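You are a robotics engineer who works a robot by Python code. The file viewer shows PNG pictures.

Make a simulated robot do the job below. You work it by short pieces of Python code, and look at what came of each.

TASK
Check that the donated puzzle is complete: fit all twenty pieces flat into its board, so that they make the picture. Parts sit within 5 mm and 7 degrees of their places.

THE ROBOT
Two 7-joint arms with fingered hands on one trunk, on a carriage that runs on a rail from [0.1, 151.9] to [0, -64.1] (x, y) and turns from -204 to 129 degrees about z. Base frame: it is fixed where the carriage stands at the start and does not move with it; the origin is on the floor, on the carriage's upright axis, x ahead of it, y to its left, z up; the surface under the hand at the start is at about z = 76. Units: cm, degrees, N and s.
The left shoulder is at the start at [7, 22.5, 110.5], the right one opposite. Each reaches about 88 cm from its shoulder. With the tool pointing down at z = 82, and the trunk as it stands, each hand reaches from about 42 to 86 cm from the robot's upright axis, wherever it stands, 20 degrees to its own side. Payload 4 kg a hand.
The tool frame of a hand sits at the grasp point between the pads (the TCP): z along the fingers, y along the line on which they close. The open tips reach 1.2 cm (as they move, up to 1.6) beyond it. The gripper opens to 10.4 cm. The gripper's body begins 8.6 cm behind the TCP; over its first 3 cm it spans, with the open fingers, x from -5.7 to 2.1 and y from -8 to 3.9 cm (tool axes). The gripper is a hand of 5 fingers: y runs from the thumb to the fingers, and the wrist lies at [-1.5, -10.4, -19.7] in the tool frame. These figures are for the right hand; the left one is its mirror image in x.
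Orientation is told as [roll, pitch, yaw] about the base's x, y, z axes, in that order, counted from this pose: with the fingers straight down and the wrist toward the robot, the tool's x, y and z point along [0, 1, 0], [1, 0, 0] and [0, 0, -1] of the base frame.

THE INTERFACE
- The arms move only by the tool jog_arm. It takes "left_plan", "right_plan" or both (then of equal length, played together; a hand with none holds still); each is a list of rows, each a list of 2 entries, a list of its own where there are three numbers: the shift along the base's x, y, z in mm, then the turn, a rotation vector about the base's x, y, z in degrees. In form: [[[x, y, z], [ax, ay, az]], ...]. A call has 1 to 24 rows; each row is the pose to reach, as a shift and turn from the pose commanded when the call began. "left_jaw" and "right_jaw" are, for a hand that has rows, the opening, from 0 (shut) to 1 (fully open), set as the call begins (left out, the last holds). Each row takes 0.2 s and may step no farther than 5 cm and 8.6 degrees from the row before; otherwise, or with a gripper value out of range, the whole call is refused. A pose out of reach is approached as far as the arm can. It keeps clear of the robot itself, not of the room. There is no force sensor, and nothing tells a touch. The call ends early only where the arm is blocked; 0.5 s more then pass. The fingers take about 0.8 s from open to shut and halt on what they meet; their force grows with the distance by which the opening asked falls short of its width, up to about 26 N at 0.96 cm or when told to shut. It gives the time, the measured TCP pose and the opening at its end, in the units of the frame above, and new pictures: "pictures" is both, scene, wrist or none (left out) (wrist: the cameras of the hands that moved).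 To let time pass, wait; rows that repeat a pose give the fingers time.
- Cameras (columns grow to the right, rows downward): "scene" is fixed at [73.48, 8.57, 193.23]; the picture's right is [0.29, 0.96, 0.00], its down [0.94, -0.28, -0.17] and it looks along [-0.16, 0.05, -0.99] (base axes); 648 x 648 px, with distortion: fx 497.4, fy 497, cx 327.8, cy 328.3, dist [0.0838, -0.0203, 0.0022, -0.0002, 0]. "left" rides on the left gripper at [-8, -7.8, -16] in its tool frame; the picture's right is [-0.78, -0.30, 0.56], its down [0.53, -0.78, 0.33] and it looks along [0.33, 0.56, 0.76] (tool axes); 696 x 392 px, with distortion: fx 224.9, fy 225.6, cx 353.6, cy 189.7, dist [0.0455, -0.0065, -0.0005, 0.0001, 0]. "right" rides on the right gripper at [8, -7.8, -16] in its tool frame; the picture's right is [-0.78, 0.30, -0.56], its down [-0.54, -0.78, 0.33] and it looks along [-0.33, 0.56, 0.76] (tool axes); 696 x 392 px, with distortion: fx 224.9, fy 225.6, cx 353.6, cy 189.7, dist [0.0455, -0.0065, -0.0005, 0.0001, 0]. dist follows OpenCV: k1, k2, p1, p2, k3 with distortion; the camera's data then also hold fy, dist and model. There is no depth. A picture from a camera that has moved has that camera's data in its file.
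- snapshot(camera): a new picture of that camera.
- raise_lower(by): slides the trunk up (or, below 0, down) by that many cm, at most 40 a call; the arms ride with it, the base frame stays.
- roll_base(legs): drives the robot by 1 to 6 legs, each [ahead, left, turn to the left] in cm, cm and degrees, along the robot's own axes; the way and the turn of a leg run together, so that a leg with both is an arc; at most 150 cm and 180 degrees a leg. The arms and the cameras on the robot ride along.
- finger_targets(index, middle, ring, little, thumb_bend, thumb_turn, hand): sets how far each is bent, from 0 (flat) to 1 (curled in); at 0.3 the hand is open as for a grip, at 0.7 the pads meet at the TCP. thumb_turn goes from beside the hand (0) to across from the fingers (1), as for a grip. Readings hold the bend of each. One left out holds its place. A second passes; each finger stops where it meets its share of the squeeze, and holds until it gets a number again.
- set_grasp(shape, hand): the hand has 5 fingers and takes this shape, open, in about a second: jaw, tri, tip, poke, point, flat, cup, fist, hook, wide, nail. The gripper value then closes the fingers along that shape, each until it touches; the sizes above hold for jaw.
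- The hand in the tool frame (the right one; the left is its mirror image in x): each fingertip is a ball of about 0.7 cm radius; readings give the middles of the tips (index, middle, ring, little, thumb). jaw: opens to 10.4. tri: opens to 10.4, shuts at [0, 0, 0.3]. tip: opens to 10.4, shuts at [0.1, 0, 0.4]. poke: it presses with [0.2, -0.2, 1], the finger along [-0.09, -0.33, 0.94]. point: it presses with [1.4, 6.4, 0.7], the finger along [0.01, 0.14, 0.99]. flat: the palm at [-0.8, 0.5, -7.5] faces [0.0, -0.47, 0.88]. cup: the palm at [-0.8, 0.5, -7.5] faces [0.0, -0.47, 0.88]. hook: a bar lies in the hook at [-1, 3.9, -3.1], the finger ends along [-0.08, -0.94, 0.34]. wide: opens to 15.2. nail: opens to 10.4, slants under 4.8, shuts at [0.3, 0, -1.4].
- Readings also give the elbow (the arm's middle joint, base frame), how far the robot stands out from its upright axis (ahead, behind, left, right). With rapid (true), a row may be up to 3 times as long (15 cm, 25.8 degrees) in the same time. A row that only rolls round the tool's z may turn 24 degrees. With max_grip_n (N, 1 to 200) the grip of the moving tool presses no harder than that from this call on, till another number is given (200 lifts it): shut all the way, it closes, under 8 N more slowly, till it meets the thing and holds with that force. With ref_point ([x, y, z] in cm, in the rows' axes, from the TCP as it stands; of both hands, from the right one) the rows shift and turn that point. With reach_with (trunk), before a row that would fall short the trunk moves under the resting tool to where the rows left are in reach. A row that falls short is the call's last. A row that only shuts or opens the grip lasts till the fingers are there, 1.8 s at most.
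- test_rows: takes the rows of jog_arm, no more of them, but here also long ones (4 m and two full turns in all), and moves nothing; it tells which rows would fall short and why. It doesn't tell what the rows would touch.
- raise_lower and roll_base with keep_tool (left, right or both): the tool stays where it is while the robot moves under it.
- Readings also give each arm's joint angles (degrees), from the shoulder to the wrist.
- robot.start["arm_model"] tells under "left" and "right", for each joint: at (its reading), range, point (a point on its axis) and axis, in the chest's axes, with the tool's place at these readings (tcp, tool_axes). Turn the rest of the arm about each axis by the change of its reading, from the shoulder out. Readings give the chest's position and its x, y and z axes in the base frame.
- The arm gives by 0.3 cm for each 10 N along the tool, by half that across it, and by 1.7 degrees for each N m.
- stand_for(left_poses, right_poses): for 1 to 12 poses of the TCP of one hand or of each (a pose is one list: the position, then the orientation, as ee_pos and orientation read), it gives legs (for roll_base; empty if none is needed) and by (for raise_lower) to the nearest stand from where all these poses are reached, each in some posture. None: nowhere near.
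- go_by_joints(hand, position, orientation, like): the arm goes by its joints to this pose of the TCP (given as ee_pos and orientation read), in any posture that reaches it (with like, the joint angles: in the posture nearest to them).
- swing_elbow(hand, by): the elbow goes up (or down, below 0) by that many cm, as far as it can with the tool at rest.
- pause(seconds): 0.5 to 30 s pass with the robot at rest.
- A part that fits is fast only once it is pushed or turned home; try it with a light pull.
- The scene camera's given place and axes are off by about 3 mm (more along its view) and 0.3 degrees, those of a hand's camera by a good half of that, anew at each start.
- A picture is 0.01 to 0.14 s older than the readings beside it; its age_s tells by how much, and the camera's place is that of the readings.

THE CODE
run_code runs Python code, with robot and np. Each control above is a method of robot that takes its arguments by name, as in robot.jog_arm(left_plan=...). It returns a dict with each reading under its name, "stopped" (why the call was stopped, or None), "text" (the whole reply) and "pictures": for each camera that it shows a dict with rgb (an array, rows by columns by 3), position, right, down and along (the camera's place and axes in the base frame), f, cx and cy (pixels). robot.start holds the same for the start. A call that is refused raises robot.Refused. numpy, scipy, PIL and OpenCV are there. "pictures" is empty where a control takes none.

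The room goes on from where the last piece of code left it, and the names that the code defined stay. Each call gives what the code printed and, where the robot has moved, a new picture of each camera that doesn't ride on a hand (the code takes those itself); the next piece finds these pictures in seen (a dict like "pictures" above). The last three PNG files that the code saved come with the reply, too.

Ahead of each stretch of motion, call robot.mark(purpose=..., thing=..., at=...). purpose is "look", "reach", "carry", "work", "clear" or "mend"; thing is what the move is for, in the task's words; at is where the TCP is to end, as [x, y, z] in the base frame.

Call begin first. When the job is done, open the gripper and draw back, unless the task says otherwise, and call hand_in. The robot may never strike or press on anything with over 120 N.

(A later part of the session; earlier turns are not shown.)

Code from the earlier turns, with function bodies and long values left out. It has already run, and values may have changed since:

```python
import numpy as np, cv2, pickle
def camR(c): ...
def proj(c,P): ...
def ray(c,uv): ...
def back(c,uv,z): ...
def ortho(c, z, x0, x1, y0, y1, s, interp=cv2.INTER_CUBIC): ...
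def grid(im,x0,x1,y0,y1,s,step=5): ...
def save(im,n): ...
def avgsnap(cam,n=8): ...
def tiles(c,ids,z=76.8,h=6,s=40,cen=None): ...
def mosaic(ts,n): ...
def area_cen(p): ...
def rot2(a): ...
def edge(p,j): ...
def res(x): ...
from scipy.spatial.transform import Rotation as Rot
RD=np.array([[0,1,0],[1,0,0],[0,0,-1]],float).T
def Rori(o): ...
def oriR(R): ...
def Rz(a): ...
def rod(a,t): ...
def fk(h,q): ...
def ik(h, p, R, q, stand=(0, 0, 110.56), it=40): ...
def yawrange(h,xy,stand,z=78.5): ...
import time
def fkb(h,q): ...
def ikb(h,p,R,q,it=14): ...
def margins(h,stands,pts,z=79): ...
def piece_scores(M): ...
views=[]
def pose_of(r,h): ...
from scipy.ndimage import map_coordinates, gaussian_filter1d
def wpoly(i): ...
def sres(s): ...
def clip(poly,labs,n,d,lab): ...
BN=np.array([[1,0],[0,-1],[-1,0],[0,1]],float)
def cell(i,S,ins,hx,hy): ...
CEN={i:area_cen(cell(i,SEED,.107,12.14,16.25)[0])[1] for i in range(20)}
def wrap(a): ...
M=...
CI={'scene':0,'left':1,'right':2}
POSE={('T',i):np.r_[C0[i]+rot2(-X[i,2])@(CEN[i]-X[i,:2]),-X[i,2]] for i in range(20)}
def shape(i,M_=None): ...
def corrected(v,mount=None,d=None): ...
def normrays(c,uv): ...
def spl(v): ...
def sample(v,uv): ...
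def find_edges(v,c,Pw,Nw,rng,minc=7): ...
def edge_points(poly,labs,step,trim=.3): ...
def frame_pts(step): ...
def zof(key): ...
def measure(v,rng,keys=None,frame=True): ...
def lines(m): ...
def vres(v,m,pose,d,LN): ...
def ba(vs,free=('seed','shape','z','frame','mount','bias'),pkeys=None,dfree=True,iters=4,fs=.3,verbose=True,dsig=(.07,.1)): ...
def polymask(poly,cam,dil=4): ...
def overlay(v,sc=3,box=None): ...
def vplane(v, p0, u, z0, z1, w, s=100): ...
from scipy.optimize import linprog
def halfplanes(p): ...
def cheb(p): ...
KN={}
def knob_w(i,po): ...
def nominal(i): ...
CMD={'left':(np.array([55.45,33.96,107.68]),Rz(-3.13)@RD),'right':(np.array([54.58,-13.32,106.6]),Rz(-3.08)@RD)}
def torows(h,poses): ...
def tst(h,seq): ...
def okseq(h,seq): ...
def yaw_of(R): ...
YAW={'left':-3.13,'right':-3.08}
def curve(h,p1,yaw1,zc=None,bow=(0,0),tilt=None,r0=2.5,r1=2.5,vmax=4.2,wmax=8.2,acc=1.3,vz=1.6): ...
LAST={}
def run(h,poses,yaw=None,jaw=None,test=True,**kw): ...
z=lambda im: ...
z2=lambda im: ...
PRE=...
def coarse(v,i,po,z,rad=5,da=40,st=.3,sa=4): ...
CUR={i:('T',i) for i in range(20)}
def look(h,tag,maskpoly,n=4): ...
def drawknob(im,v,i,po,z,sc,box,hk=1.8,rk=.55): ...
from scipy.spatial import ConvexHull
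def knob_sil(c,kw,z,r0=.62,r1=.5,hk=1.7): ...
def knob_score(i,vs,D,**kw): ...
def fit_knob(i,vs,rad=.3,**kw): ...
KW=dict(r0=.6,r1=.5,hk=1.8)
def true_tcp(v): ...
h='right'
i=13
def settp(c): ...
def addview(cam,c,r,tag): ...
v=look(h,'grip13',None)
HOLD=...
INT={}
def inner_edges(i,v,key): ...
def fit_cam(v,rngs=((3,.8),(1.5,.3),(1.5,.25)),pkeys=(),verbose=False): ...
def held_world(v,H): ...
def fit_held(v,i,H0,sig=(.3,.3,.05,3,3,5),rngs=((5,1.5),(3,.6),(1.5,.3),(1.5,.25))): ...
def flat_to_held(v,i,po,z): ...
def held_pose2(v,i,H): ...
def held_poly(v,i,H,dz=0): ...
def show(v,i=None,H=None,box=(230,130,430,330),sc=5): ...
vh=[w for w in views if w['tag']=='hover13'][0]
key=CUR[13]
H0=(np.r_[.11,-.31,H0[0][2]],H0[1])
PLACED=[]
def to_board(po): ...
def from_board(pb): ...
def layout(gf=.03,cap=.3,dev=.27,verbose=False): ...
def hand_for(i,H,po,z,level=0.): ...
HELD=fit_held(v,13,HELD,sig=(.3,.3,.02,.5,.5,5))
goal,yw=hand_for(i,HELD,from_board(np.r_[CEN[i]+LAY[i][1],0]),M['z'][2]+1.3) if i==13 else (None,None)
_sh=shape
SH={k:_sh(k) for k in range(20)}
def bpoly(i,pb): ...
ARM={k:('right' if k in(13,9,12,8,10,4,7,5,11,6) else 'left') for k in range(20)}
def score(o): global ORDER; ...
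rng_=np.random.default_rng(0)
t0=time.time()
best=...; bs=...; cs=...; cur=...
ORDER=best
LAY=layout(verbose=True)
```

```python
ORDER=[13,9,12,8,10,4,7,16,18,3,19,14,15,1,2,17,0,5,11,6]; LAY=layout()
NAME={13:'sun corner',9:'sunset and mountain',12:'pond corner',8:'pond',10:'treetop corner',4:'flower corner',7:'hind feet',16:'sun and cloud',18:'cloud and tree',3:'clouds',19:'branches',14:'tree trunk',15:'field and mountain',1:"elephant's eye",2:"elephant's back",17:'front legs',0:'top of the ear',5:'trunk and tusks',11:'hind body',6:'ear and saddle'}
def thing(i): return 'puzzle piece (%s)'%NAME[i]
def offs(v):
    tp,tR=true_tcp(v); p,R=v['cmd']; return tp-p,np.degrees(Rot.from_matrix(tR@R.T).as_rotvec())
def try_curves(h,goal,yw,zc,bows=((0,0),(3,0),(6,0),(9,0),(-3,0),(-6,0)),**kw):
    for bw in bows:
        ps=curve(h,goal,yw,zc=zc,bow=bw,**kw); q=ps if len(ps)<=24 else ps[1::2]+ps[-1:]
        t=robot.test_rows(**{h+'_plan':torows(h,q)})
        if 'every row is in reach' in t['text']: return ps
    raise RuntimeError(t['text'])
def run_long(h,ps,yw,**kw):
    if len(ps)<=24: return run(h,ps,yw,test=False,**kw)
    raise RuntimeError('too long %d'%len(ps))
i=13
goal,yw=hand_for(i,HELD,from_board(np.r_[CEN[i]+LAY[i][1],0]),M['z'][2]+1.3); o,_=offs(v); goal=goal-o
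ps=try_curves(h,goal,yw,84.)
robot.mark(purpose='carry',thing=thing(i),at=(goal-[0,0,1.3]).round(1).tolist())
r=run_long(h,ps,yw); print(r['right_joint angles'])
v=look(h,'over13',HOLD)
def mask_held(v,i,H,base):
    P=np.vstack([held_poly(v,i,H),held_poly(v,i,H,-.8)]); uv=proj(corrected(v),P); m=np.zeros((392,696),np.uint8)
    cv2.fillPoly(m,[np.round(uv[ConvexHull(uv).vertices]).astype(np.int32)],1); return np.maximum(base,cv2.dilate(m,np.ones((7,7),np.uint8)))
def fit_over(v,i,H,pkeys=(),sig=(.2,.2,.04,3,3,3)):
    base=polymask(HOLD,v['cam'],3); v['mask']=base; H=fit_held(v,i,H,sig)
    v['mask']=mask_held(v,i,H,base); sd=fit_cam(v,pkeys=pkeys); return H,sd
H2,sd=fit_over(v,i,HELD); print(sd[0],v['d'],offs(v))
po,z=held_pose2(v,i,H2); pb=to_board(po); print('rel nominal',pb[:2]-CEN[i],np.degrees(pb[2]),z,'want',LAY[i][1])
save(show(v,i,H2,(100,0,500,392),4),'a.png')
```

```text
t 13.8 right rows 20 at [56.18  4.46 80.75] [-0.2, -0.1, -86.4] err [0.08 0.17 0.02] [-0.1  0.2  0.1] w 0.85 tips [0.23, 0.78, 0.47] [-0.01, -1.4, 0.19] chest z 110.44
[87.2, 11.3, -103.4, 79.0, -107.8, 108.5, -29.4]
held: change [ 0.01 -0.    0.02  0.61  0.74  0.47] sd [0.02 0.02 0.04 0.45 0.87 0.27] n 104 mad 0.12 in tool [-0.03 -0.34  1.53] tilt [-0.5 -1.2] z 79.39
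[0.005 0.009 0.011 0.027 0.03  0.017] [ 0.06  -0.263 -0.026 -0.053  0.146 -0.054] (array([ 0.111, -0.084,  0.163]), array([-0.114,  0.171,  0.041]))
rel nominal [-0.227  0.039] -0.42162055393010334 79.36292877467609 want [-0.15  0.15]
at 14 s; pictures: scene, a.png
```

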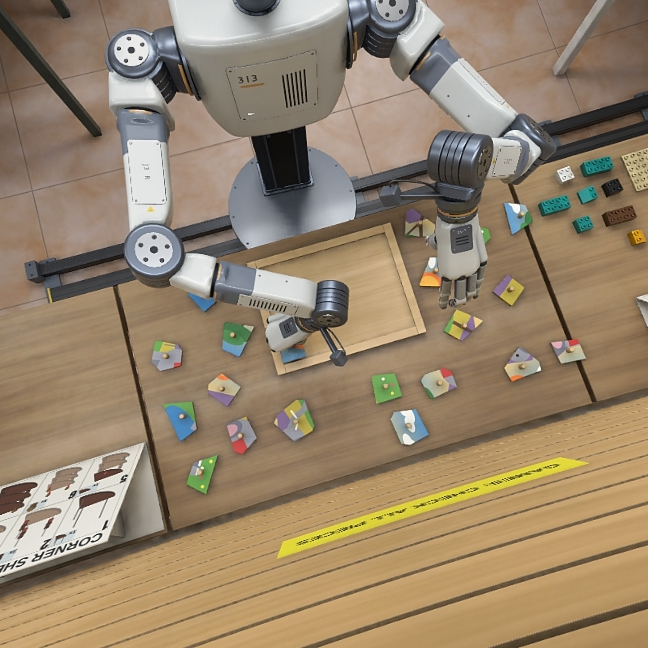

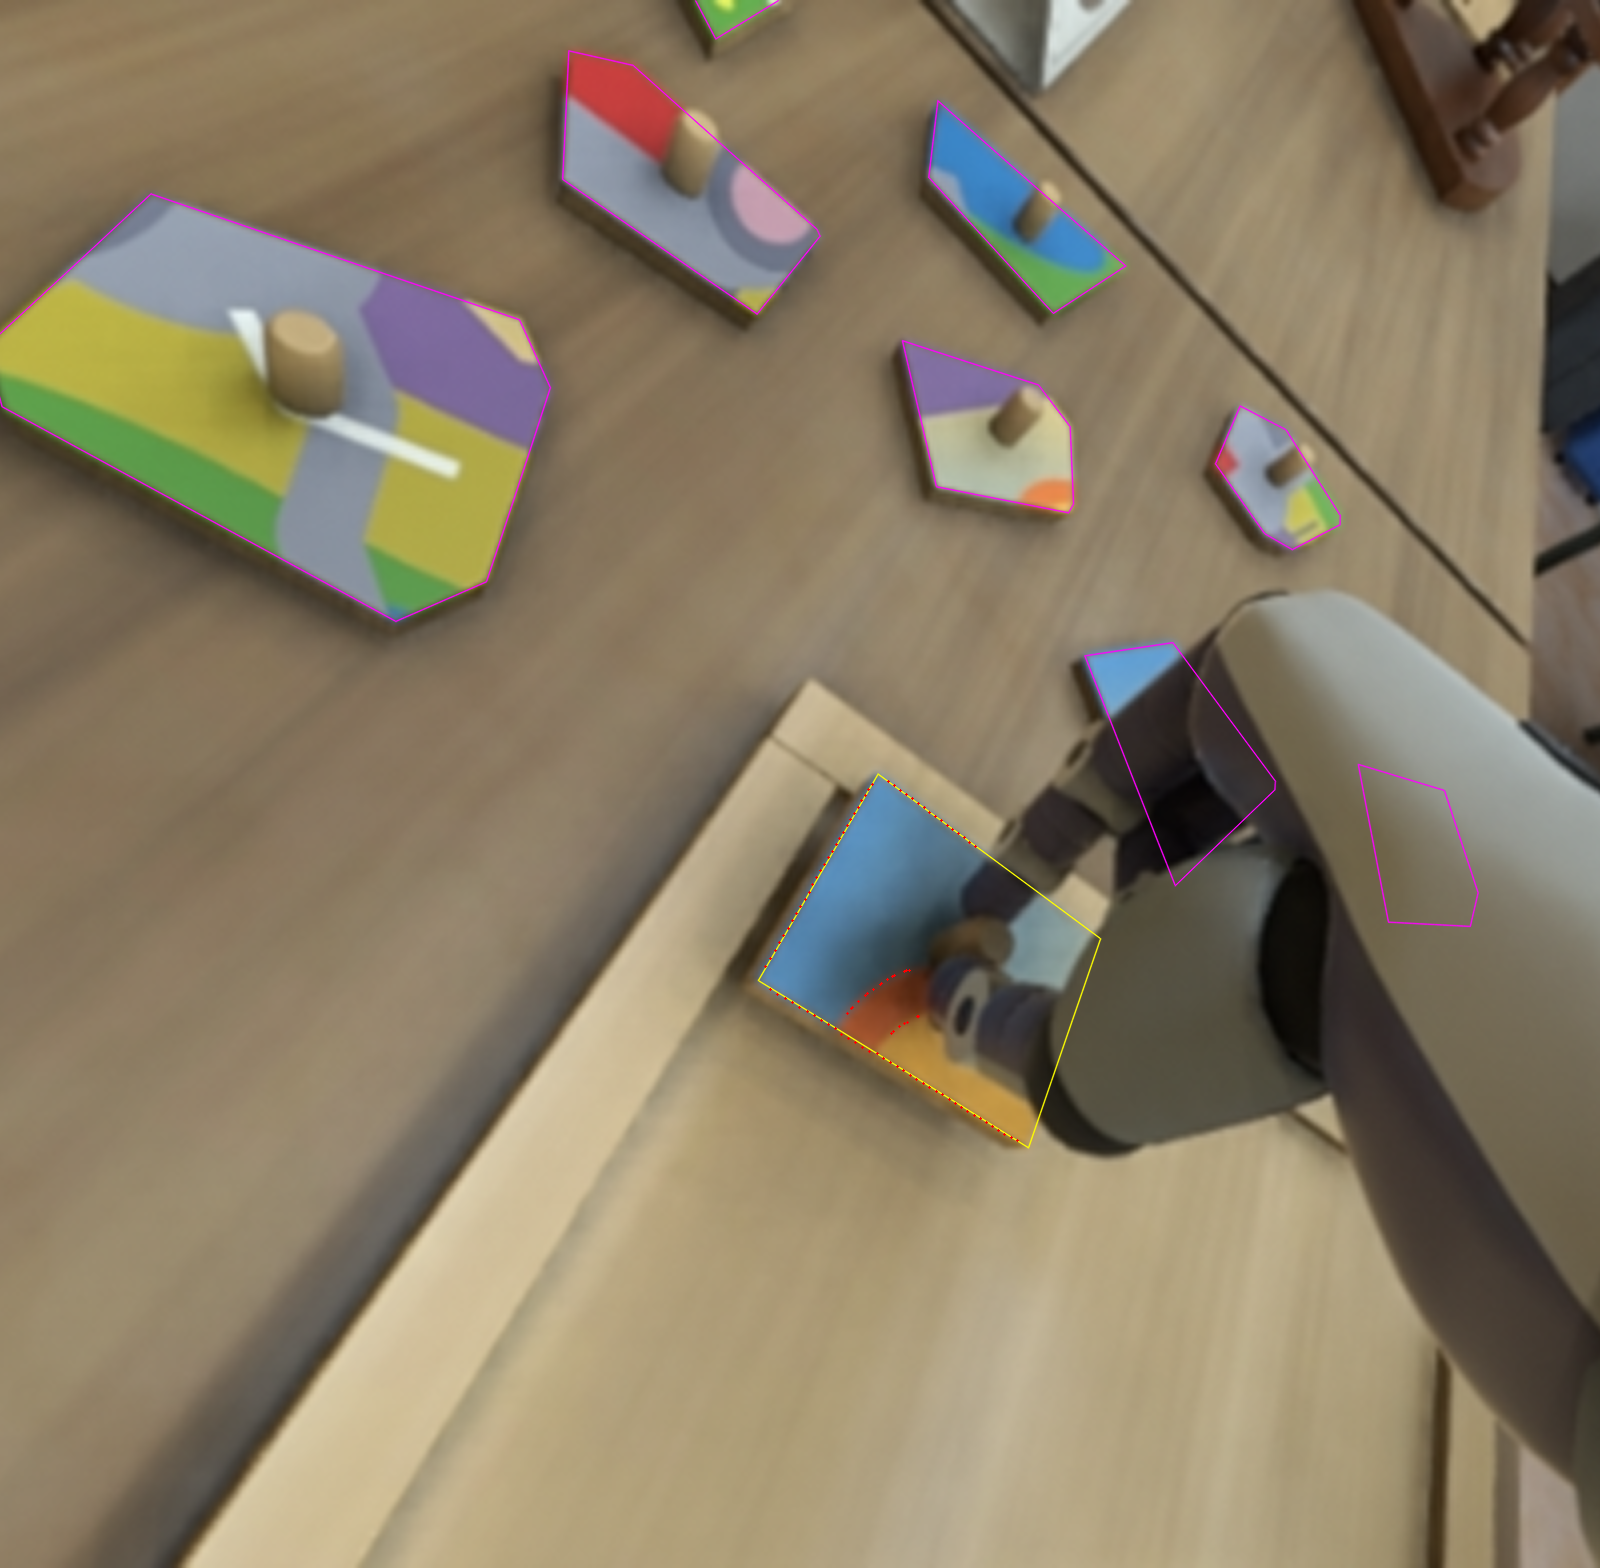

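```python
def overlay(v,sc=3,box=None):
    c=corrected(v); im=cv2.resize(v['rgb'],None,fx=sc,fy=sc,interpolation=cv2.INTER_CUBIC)
    def pl(P,col,n=12):
        P=np.vstack([np.linspace(P[j],P[(j+1)%len(P)],n) for j in range(len(P))]); uv=proj(c,P); q=np.round(((uv+.5)*sc-.5)*16).astype(int)
        for a in range(len(P)-1):
            if (uv[a:a+2]>-200).all() and (uv[a:a+2]<900).all(): cv2.line(im,tuple(q[a].tolist()),tuple(q[a+1].tolist()),col,1,cv2.LINE_AA,4)
    for k in v['keys']:
        p=shape(k[1])[0]@rot2(POSE[k][2]).T+POSE[k][:2]; pl(np.c_[p,np.full(len(p),zof(k))],(255,0,255))
    f=M['frame']
    for hx,hy in(f[3:5],f[5:7]): pl(np.c_[np.array([(hx,hy),(hx,-hy),(-hx,-hy),(-hx,hy)])@rot2(f[2]).T+f[:2],np.full(4,M['z'][1])],(0,0,255),40)
    if box: im=im[box[1]*sc:box[3]*sc,box[0]*sc:box[2]*sc]
    return im
FREE=('seed','z','mount','bias','frame')
sd=ba(views,free=FREE); print(M['z'],sd['z'],M['frame'],M['mount'],M['bias']); print([w['d'].round(2) for w in views if 'd' in w])
f=M['frame']
save(np.hstack([vplane(v,(f[0]-f[3],16),(0,1),75.5,79,2,150),vplane(v,(44.5,f[1]-f[4]),(1,0),75.5,79,1.5,150),vplane(vh,(55,f[1]-f[6]),(1,0),75.5,79,2,150)]),'a.png')
H2,sd=fit_over(v,i,HELD); po,z=held_pose2(v,i,H2); pb=to_board(po); print('rel nominal',pb[:2]-CEN[i],np.degrees(pb[2]),z,'want',LAY[i][1])
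save(show(v,i,H2),'b.png')
```

```text
mad px [np.float64(0.12), np.float64(0.1), np.float64(0.11), np.float64(0.11), np.float64(0.1), np.float64(0.11), np.float64(0.12), np.float64(0.12), np.float64(0.12), np.float64(0.14)]
[76.937 77.69  77.955] [0.128 0.129 1.   ] [48.046 17.94  -0.    12.096 16.102 14.044 18.04 ] [[ 0.509  0.221  0.367 -0.09  -0.24  -0.104]
 [-0.243 -0.055 -0.132 -0.097 -0.047 -0.083]
 [-0.033 -0.065  0.145  0.098  0.096 -0.038]] [[-0.063  0.009 -0.101 -0.119]
 [ 0.009  0.076 -0.053 -0.013]
 [ 0.088  0.233  0.006  0.02 ]]
[array([-0.01,  0.06,  0.11, -0.03,  0.04,  0.03]), array([ 0.01, -0.12,  0.03,  0.  , -0.05, -0.01]), array([ 0.01, -0.04, -0.08,  0.01, -0.02,  0.01]), array([-0.04,  0.04,  0.01,  0.07,  0.02, -0.03]), array([ 0.02, -0.04,  0.01, -0.05, -0.04,  0.01]), array([-0.01,  0.06, -0.03,  0.03,  0.04,  0.04]), array([-0.02,  0.05, -0.02,  0.01,  0.04,  0.03]), array([ 0.01, -0.05, -0.02, -0.03,  0.1 , -0.03])]
held: change [0.12 0.09 0.02 0.71 0.66 0.48] sd [0.02 0.02 0.04 0.45 0.87 0.26] n 104 mad 0.12 in tool [ 0.08 -0.25  1.53] tilt [-0.4 -1.2] z 79.36
rel nominal [-0.22   0.038] -0.42825590163859684 79.36576483207321 want [-0.15  0.15]
at 14 s; pictures: a.png, b.png
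```

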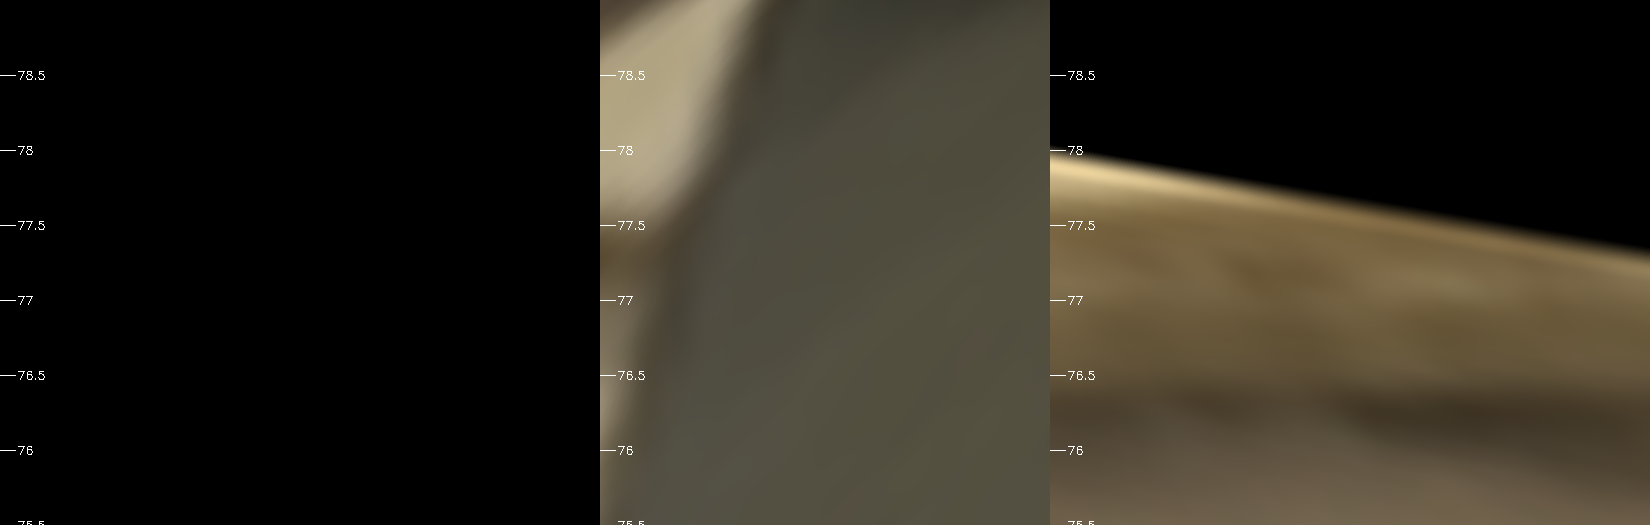

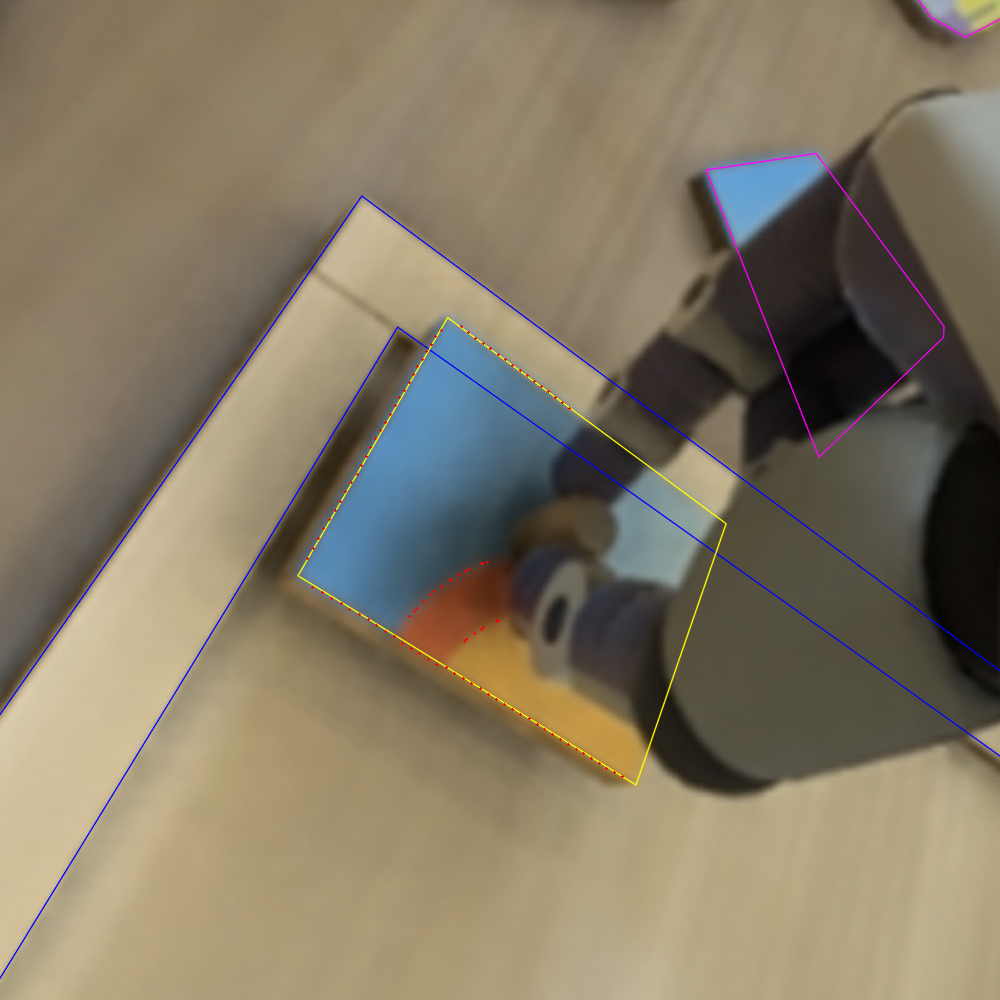

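```python
M['z'][2]=M['z'][0]+1.0
def delta_pose(h,v,i,H,target,z):
    """commanded TCP pose that takes the held piece from where this view shows it to board pose target"""
    po,z0=held_pose2(v,i,H); w=from_board(target); da=np.degrees(wrap(w[2]-po[2])); tp,_=true_tcp(v); k0,_=held_world(v,H)
    tp1=np.r_[knob_w(i,w),z]+Rz(da)@(tp-k0); return CMD[h][0]+tp1-tp,Rz(da)@CMD[h][1],da
def lower(h,v,i,H,ins,fin,zend=.05):
    zb=M['z'][2]; T=lambda d:np.r_[CEN[i]+d,0]; _,z0=held_pose2(v,i,H); ins=np.array(ins); fin=np.array(fin)
    seq=[(ins,z0-.15),(ins,zb+.85),(ins,zb+.45),(ins,zb+.15),((ins+fin)/2,zb+zend+.04),(fin,zb+zend)]
    ps=[delta_pose(h,v,i,H,T(d),z) for d,z in seq]
    return run(h,[p[:2] for p in ps],YAW[h]+ps[-1][2],test=False)
def report(v,i,H):
    po,z=held_pose2(v,i,H); pb=to_board(po); print('piece',i,'rel nominal',(pb[:2]-CEN[i]).round(3),'turn %.2f'%np.degrees(pb[2]),'above floor %.2f'%(z-M['z'][2])); return pb
HELD=H2
lower(h,v,i,HELD,LAY[i][1],(.08,-.05))
v=look(h,'in13',HOLD); H3,sd=fit_over(v,i,HELD); report(v,i,H3); print(offs(v))
save(show(v,i,H3),'a.png')
```

```text
t 15.2 right rows 6 at [56.4   4.17 79.42] [-0.1, 0.1, -86.4] err [ 0.   -0.03  0.07] [ 0.1  0.1 -0.3] w 0.83 tips [0.1, 0.81, 0.41] [0.16, -1.44, 0.31] chest z 109.79
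  picture still changing 10
  picture still changing 17
held: change [ 0.17 -0.04 -0.04 -0.49  1.41  0.24] sd [0.02 0.01 0.04 0.41 0.88 0.26] n 105 mad 0.14 in tool [ 0.25 -0.29  1.49] tilt [-1.7 -0.8] z 77.98
piece 13 rel nominal [0.201 0.032] turn -0.56 above floor 0.08
(array([0.025, 0.166, 0.159]), array([-0.045,  0.15 , -0.265]))
at 15 s; pictures: scene, a.png
```

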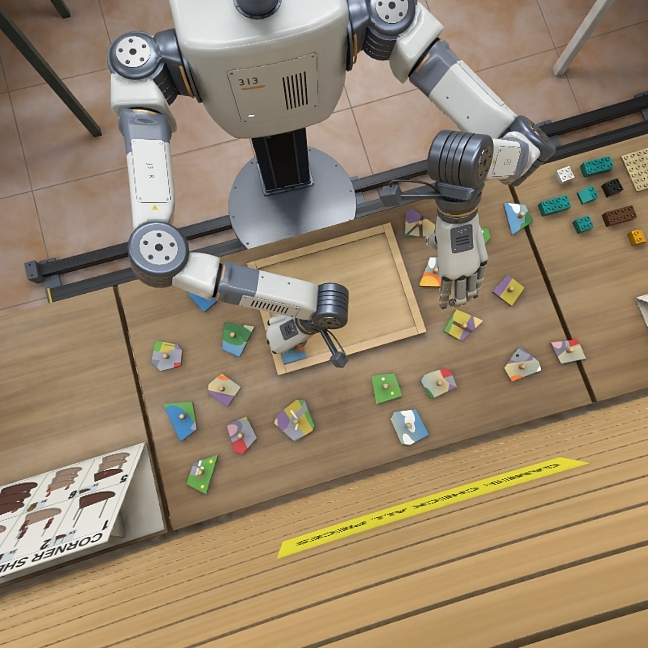

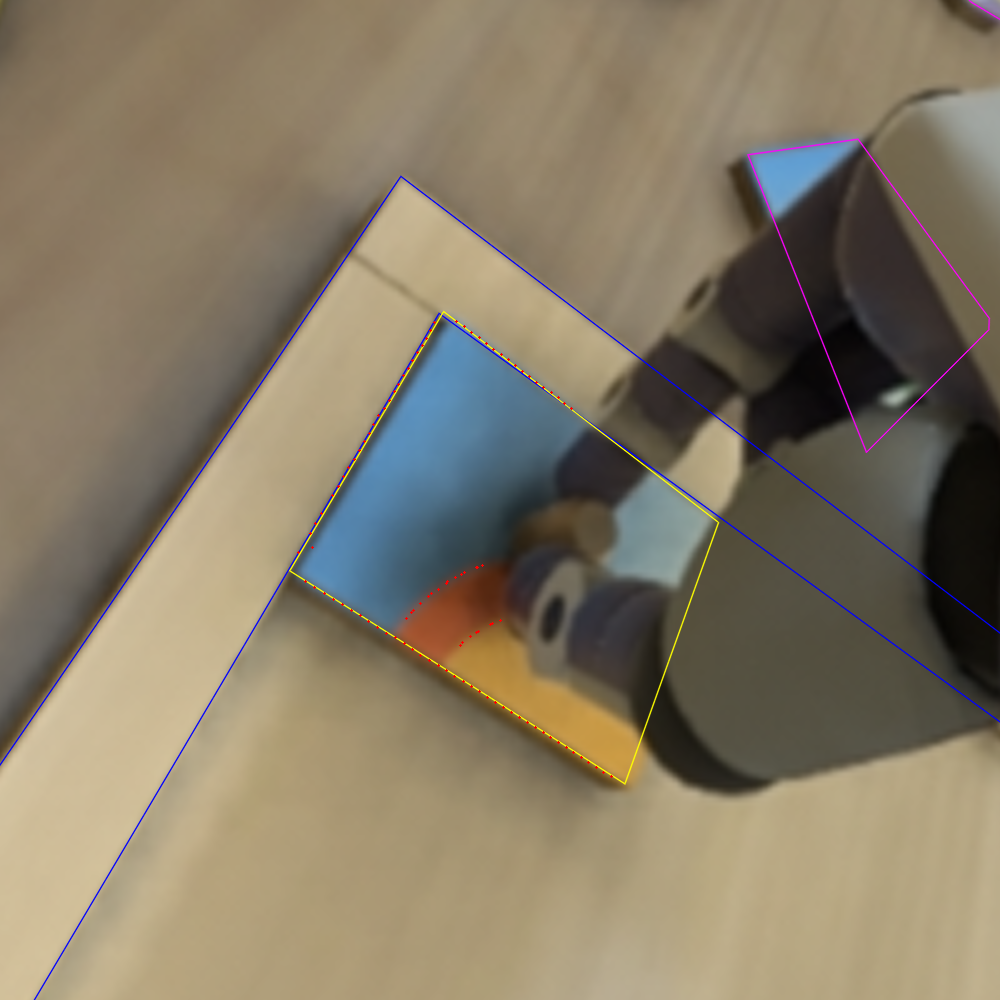

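```python
from scipy.spatial import cKDTree
def refresh():
    global SH
    SH={k:_sh(k) for k in range(20)}
def shape(i,M_=None): return SH[i]
refresh()
def wpoly3(k): p=SH[k[1]][0]@rot2(POSE[k][2]).T+POSE[k][:2]; return np.c_[p,np.full(len(p),zof(k))]
def dense(P,st=.05): return np.vstack([np.linspace(P[j],P[(j+1)%len(P)],int(np.linalg.norm(P[j]-P[(j+1)%len(P)])/st)+2) for j in range(len(P))])
def rim3(): f=M['frame']; hx,hy=f[3:5]; return np.c_[np.array([(hx,hy),(hx,-hy),(-hx,-hy),(-hx,hy)])@rot2(f[2]).T+f[:2],np.full(4,M['z'][1])]
def crowd(v,c):
    """projected outlines of everything in the board, and a label image of the knobs"""
    o={k:proj(c,dense(wpoly3(k))) for k in v['keys'] if k[0]=='B'}; o['F']=proj(c,dense(rim3()))
    km=np.zeros(v['rgb'].shape[:2],np.uint8)
    for k in v['keys']:
        S=knob_sil(c,knob_w(k[1],POSE[k]),zof(k),**KW)
        if S is not None: cv2.fillPoly(km,[np.round(S[0]+S[1]*(2.5 if v['cam']!='scene' else 1.5)).astype(np.int32)],1)
    return o,km
def free_of(uv,o,km,me,lim):
    q=np.clip(np.round(uv).astype(int),0,np.array(km.shape[::-1])-1); ok=km[q[:,1],q[:,0]]==0
    if lim:
        oth=[p for k,p in o.items() if k!=me]
        if oth: ok&=cKDTree(np.vstack(oth)).query(uv)[0]>lim
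    return ok
def measure(v,rng,keys=None,frame=True):
    c=corrected(v); spl(v); out=[]; step=.3 if v['cam']=='scene' else .2; o,km=crowd(v,c); lim=3.5 if v['cam']!='scene' else 2.5
    items=[(k,)+edge_points(*SH[k[1]],step)+(POSE[k],zof(k)) for k in (v['keys'] if keys is None else keys)]
    items+=[(k,*INT[k[1]],None,POSE[k],zof(k)) for k in (v['keys'] if keys is None else keys) if k[0]=='B' and len(INT.get(k[1],[[]])[0])]
    if frame: items.append(('F',*frame_pts(.4),M['frame'][:3],M['z'][1]))
    for k,P,N,Lb,po,z in items:
        Rr=rot2(po[2]); Pw=np.c_[P@Rr.T+po[:2],np.full(len(P),z)]; Nw=np.c_[N@Rr.T,np.zeros(len(P))]
        u=proj(c,Pw)
        if (u[:,0]<0).all(): continue
        ok=np.where(free_of(u,o,km,k,lim if (Lb is not None and k[0] in'BF') else 0))[0]
        if len(ok)<4: continue
        idx,uv,kk,con=find_edges(v,c,Pw[ok],Nw[ok],rng); idx=ok[idx]
        if len(idx)<4: continue
        side=((c['position']-Pw[idx])*Nw[idx]).sum(1)/(c['position'][2]-z)
        e=dict(key=k,ray=normrays(v,uv),uv=uv,k=kk,con=con,side=side)
        if Lb is None: e.update(P=P[idx],N=N[idx])
        else: e['lab']=Lb[idx]
        out.append(e)
    v['meas']=out
def vres(v,m,pose,d,LN):
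    c=corrected(v,m['mount'][CI[v['cam']]],d); R=np.array([c['right'],c['down'],c['along']]); out=[]; bi=m['bias'][CI[v['cam']]]
    for e in v['meas']:
        k=e['key']; F=k=='F'; z=m['z'][1] if F else m['z'][0 if k[0]=='T' else 2]; po=m['frame'][:3] if F else pose[k]
        dr=e['ray']@R; w=c['position'][:2]+dr[:,:2]*((z-c['position'][2])/dr[:,2:]); q=(w-po[:2])@rot2(po[2])
        if 'P' in e: out.append(((q-e['P'])*e['N']).sum(1)*e['k']*np.minimum(1,e['con']/25)); continue
        if F:
            f=m['frame']; l=e['lab']; r=((q*BN[l%4]).sum(1)-f[[3,4,3,4,5,6,5,6]][l])*np.where(l<4,-1,1)
        else: r=(q*LN[0][k[1],e['lab']]).sum(1)-LN[1][k[1],e['lab']]
        sv=np.clip(e['side']*e['k']*.7/1.0,0,1); o=2 if F else 0
        out.append((r*e['k']-bi[o]*(1-sv)-bi[o+1]*sv)*np.minimum(1,e['con']/25))
    return np.concatenate(out) if out else np.zeros(0)
def fit_held(v,i,H0,sig=(.3,.3,.05,3,3,5),rngs=((5,1.5),(3,.6),(1.5,.3),(1.5,.25)),low=False):
    c=corrected(v); Rc=np.array([c['right'],c['down'],c['along']]); P,N,Lb=edge_points(*shape(i),.17); no=len(P)
    if i in INT: P=np.vstack([P,INT[i][0]]); N=np.vstack([N,INT[i][1]])
    P=np.c_[P-KN[i],np.zeros(len(P))]; N=np.c_[N,np.zeros(len(N))]; x=np.zeros(6); bi=M['bias'][CI[v['cam']]]
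    mk=lambda x:(H0[0]+x[:3],Rot.from_rotvec(np.radians(x[3:])).as_matrix()@H0[1]); o,km=crowd(v,c); km*=0
    for rng,fs in rngs:
        t,R=held_world(v,mk(x)); Pw=P@R.T+t; Nw=N@R.T; ok=np.arange(len(P))
        if low: ok=np.where(free_of(proj(c,Pw),o,km,None,3.5)|(ok>=no))[0]
        if not len(ok): print('held: nothing to measure'); return H0
        idx,uv,k,con=find_edges(v,c,Pw[ok],Nw[ok],rng); idx=ok[idx]
        if len(idx)<5: print('held: nothing to measure'); return H0
        dr=normrays(v,uv)@Rc
        sv=np.clip(((c['position']-Pw[idx])*Nw[idx]).sum(1)/(c['position'][2]-t[2])*k*.7,0,1); b=np.where(idx<no,bi[0]*(1-sv)+bi[1]*sv,0)
        def f(x):
            t,R=held_world(v,mk(x)); o=(c['position']-t)@R; d=dr@R; q=o-d*(o[2]/d[:,2:])
            return (((q-P[idx])*N[idx]).sum(1)*k-b)*np.minimum(1,con/25)
        for it in range(4):
            r=f(x); J=np.stack([(f(x+1e-4*e)-r)/1e-4 for e in np.eye(6)],1); w=1/(1+(r/fs)**2)/.45**2; pw=1/np.array(sig)**2
            Hs=J.T@(J*w[:,None])+np.diag(pw); x-=np.linalg.solve(Hs,J.T@(w*r)+pw*x)
    v['heldpts']=uv; H=mk(x); t,R=held_world(v,H)
    print('held: change',x.round(2),'sd',np.sqrt(np.diag(np.linalg.inv(Hs))).round(2),'n',len(r),'mad %.2f'%(1.48*np.median(np.abs(r))),'in tool',H[0].round(2),'tilt',np.degrees(R[:2,2]).round(1),'z %.2f'%t[2])
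    return H
def fit_over(v,i,H,pkeys=(),sig=(.2,.2,.04,3,3,3),low=False):
    base=polymask(HOLD,v['cam'],3); v['mask']=mask_held(v,i,H,base); fit_cam(v); v['mask']=base
    H=fit_held(v,i,H,(.1,.1,.04,1.5,1.5,1.5),((2,.5),(1.5,.3),(1.5,.25)),True) if low else fit_held(v,i,H,sig)
    v['mask']=mask_held(v,i,H,base); sd=fit_cam(v,((1.5,.3),(1.5,.25)),pkeys=pkeys); return H,sd
H3,sd=fit_over(v,i,HELD,low=True); report(v,i,H3); report(v,i,HELD)
for w in views:
    if 'cmd' in w: print(w['tag'],*offs(w),'reading',np.array(w['reading'][w['cam']+'_ee_pos'])-w['cmd'][0])
save(show(v,i,H3),'a.png')
```

```text
held: change [ 0.1  -0.03  0.   -0.1  -0.44  0.92] sd [0.03 0.02 0.04 1.4  1.21 0.39] n 61 mad 0.08 in tool [ 0.18 -0.29  1.53] tilt [ 0.1 -1.1] z 77.98
piece 13 rel nominal [0.13  0.021] turn -1.26 above floor 0.04
piece 13 rel nominal [ 0.038 -0.015] turn -0.33 above floor 0.04
grip13 [0.195 0.018 0.033] [-0.256  0.021 -0.09 ] reading [0.125 0.062 0.058]
over13 [0.066 0.131 0.165] [-0.095  0.133  0.067] reading [0.082 0.168 0.017]
in13 [0.025 0.166 0.159] [-0.048  0.155 -0.265] reading [ 0.002 -0.032  0.066]
at 15 s; pictures: a.png
```

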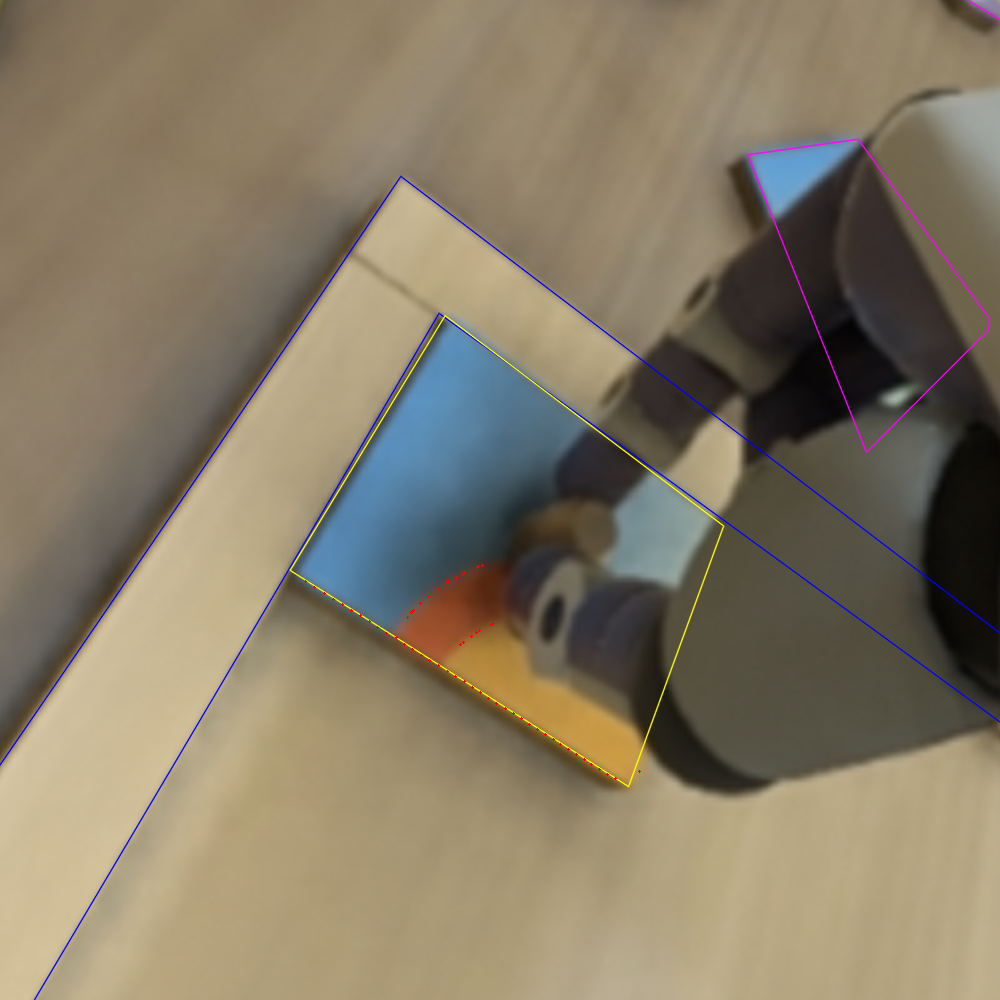

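```python
HELD=H3
p,R,da=delta_pose(h,v,i,HELD,np.r_[CEN[i]+[.1,-.09],0],M['z'][2]+.02)
run(h,[(p,R)],YAW[h]+da,test=False)
v=look(h,'in13b',HOLD); H3,sd=fit_over(v,i,HELD,low=True); report(v,i,H3); print(offs(v)); im1=show(v,i,H3,(250,160,410,320))
HELD=H3; po,_=held_pose2(v,i,HELD)
robot.mark(purpose='clear',thing=thing(i),at=CMD[h][0].round(1).tolist())
r=run(h,[CMD[h]],jaw=.3,test=False)
CUR[i]=('B',i,0); POSE[CUR[i]]=po; PLACED.append(i)
v=look(h,'rel13',PRE); fit_cam(v,pkeys=[CUR[i]]); pb=to_board(POSE[CUR[i]]); print(pb[:2]-CEN[i],np.degrees(pb[2]),offs(v))
save(np.hstack([im1,show(v,box=(250,160,410,320))]),'a.png')
```

```text
t 15.9 right rows 1 at [56.28  4.27 79.32] [-0.1, -0.1, -84.6] err [-0.09  0.19 -0.01] [-0.1  0.1  0.3] w 0.82 tips [0.1, 0.81, 0.41] [0.16, -1.44, 0.31] chest z 109.95
  picture still changing 16
held: change [ 0.01 -0.03 -0.01  0.34 -0.58  0.56] sd [0.03 0.02 0.04 1.38 1.09 0.36] n 63 mad 0.07 in tool [ 0.19 -0.31  1.53] tilt [ 0.7 -1.5] z 77.97
piece 13 rel nominal [ 0.099 -0.044] turn -0.11 above floor 0.03
(array([0.018, 0.18 , 0.166]), array([0.023, 0.141, 0.194]))
t 17.4 right rows 1 at [56.47  4.1  79.38] [-0.2, -0.1, -84.9] err [0.1  0.02 0.05] [-0.1  0.2 -0. ] w 3.13 tips [0.0, 2.35, 0.46] [0.0, -2.39, 0.29] chest z 109.95
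  picture still changing 21
  picture still changing 13
  picture still changing 9
  picture still changing 24
  picture still changing 17
  picture still changing 12
  picture still changing 16
[ 0.109 -0.079] 0.5200151352935206 (array([0.08 , 0.074, 0.145]), array([ 0.019,  0.134, -0.068]))
at 17 s; pictures: scene, a.png
```

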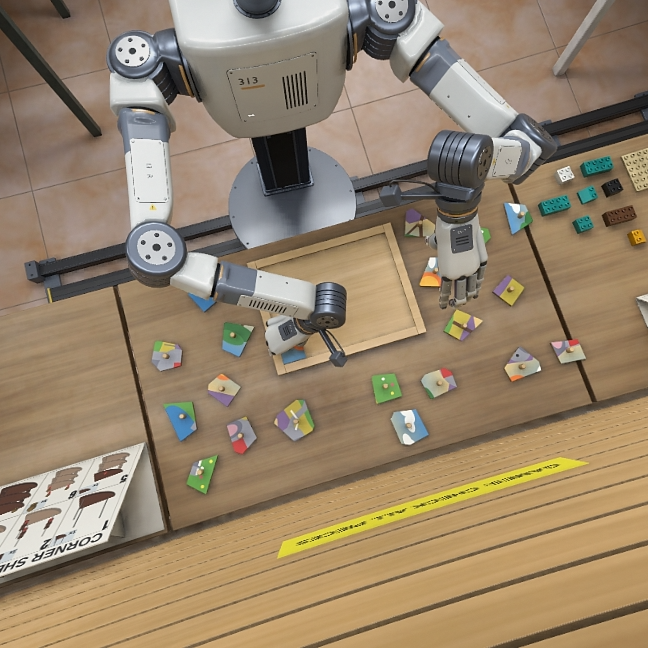

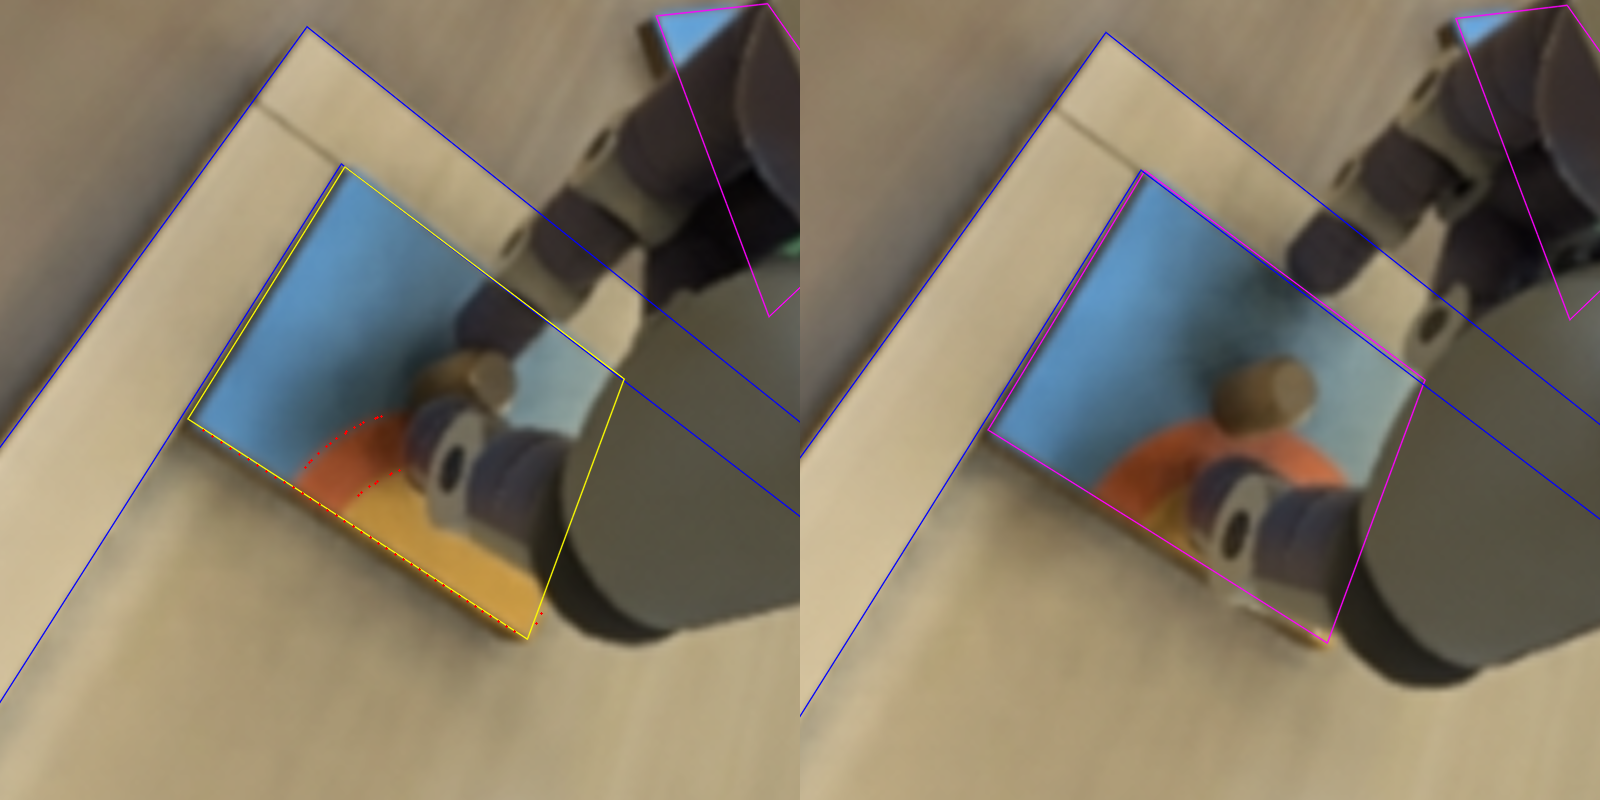

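```python
def quick(h,like):
    c=robot.snapshot(camera=h)['pictures'][h]; c=dict(c); c['f32']=c['rgb'].astype(np.float32); c['cam']=h; settp(c); c['cmd']=CMD[h]; c['keys']=like['keys']; c['mask']=like['mask']; return c
qs=[]
for k in range(4): qs.append(quick(h,v)); time.sleep(.3)
for q in qs: fit_cam(q); print(q['position'],*offs(q),np.abs(cv2.GaussianBlur(q['f32']-v['f32'],(0,0),1.2)).max())
for w in views[-4:]: print(w['tag'],w['reading']['right_joint angles'],w['reading']['chest position'],w['reading']['left_ee_pos'])
```

```text
[63.91 12.65 95.43] [0.08  0.073 0.145] [ 0.019  0.135 -0.066] 17.590303
[63.91 12.65 95.43] [0.08  0.073 0.144] [ 0.02   0.135 -0.067] 25.107471
[63.91 12.65 95.43] [0.08  0.073 0.144] [ 0.016  0.139 -0.065] 1.8571655
[63.91 12.65 95.43] [0.08  0.073 0.144] [ 0.019  0.135 -0.065] 4.2632403
over13 [87.2, 11.3, -103.4, 79.0, -107.8, 108.5, -29.4] [-0.08, 16.97, 110.44] [55.38, 33.92, 107.62]
in13 [89.5, 10.3, -108.1, 78.1, -104.4, 104.8, -29.0] [-0.06, 16.98, 109.79] [55.43, 33.96, 107.58]
in13b [89.6, 10.8, -108.4, 79.2, -105.2, 104.0, -29.9] [-0.07, 16.99, 109.95] [55.26, 33.99, 107.75]
rel13 [89.5, 10.8, -108.4, 79.0, -105.1, 104.0, -29.9] [-0.06, 16.96, 109.95] [55.28, 33.98, 107.76]
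at 17 s; pictures: none, as the robot has not moved
```

```python
def imdiff(a,b):
    a=cv2.GaussianBlur(a.astype(np.float32),(0,0),1.2); b=cv2.GaussianBlur(b.astype(np.float32),(0,0),1.2)
    d=np.log(a+20)-np.log(b+20); return np.abs(d-cv2.GaussianBlur(d,(0,0),8)).max()*100
print([round(float(imdiff(q['f32'],qs[0]['f32'])),1) for q in qs],[q['f32'].mean().round(1) for q in qs])
def look(h,tag,maskpoly,n=4):
    a=robot.snapshot(camera=h)['pictures'][h]['rgb']
    for k in range(20):
        time.sleep(.15); b=robot.snapshot(camera=h)['pictures'][h]['rgb']; dd=imdiff(a,b); a=b
        if dd<10: break
        print('  picture still changing',round(float(dd)))
    v=addview(h,avgsnap(h,n),LAST['r'],tag); v['keys']=[k for k in CUR.values() if k is not None]
    if maskpoly is not None: v['mask']=polymask(maskpoly,h,3)
    return v
GY={13:10,9:15,12:20,8:0,10:0,4:-12,7:-42,5:-25,11:0,6:-30,16:15,18:-60,3:5,19:-80,14:0,15:-100,1:10,2:-50,17:-110,0:10}
PINCH={'right':np.array([.08,-.25,0]),'left':np.array([-.08,-.25,0])}
OFF={'right':np.array([.1,.08,.12]),'left':np.zeros(3)}
S_={}
def reach(i,zc=83.,jaw=None,**kw):
    h=ARM[i]; yw=GY[i]; goal=np.r_[knob_w(i,POSE[CUR[i]]),M['z'][0]+1.47+3.2]-Rz(yw)@RD@PINCH[h]-OFF[h]
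    ps=try_curves(h,goal,yw,zc,**{'r0':1.8,'vz':2.,**kw})
    robot.mark(purpose='reach',thing=thing(i),at=(goal-[0,0,3.2]).round(1).tolist())
    run_long(h,ps,yw,jaw=jaw); return at_hover(i)
def at_hover(i):
    h=ARM[i]; v=look(h,'hover%d'%i,PRE); key=CUR[i]
    v['keys'].remove(key); fit_cam(v); v['keys'].append(key)
    b=coarse(v,i,POSE[key],M['z'][0],rad=4.5,da=24); dv=np.linalg.norm(b[1][:2]-POSE[key][:2]); print('match %.3f shift %.2f turn %.0f'%(b[0],dv,np.degrees(b[1][2]-POSE[key][2])))
    if dv>.8:
        print('PIECE MOVED'); v['keys'].remove(key); key=CUR[i]=('T',i,len(views)); POSE[key]=b[1]; v['keys'].append(key); fit_cam(v,((4,1.),(3,.6)),pkeys=[key]); S_['moved']=True
    else: S_['moved']=False
    p0=POSE[key].copy(); fit_cam(v,pkeys=[key]); print('pose refined by',(POSE[key]-p0)*[1,1,57.3],'offset',*offs(v))
    d,s=fit_knob(i,views,.2,**KW); KN[i]=KN[i]+d; inner_edges(i,v,key); print('knob',d.round(2),'inner pts',len(INT[i][0]))
    S_['v']=v; return v
def showk(v,i,box=(230,130,430,330),sc=5):
    im=show(v,box=box,sc=sc)
    if v['cam']=='left': box=(707-box[2],box[1],707-box[0],box[3])
    drawknob(im,v,i,POSE[CUR[i]],zof(CUR[i]),sc,box,rk=.6); po=POSE[CUR[i]]
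    if len(INT[i][0]):
        for u in proj(corrected(v),np.c_[INT[i][0]@rot2(po[2]).T+po[:2],np.full(len(INT[i][0]),zof(CUR[i]))]): cv2.circle(im,tuple(np.round((u-box[:2]+.5)*sc-.5).astype(int).tolist()),1,(0,0,0),-1)
    return im
v=reach(9); save(showk(v,9),'a.png')
```

```text
[0.0, 7.4, 4.6, 4.0] [np.float32(123.0), np.float32(101.0), np.float32(113.6), np.float32(115.4)]
t 21.1 right rows 17 at [ 61.42 -13.2   81.35] [0.2, 0.1, 14.9] err [-0.05  0.1  -0.14] [ 0.2  0.1 -0.1] w 3.13 tips [0.0, 2.35, 0.46] [0.0, -2.39, 0.29] chest z 109.89
match 0.110 shift 0.30 turn 0
pose refined by [-0.001 -0.013 -0.255] offset [0.092 0.055 0.035] [0.087 0.101 0.028]
knob [ 0.02 -0.03] inner pts 31
at 21 s; pictures: scene, a.png
```

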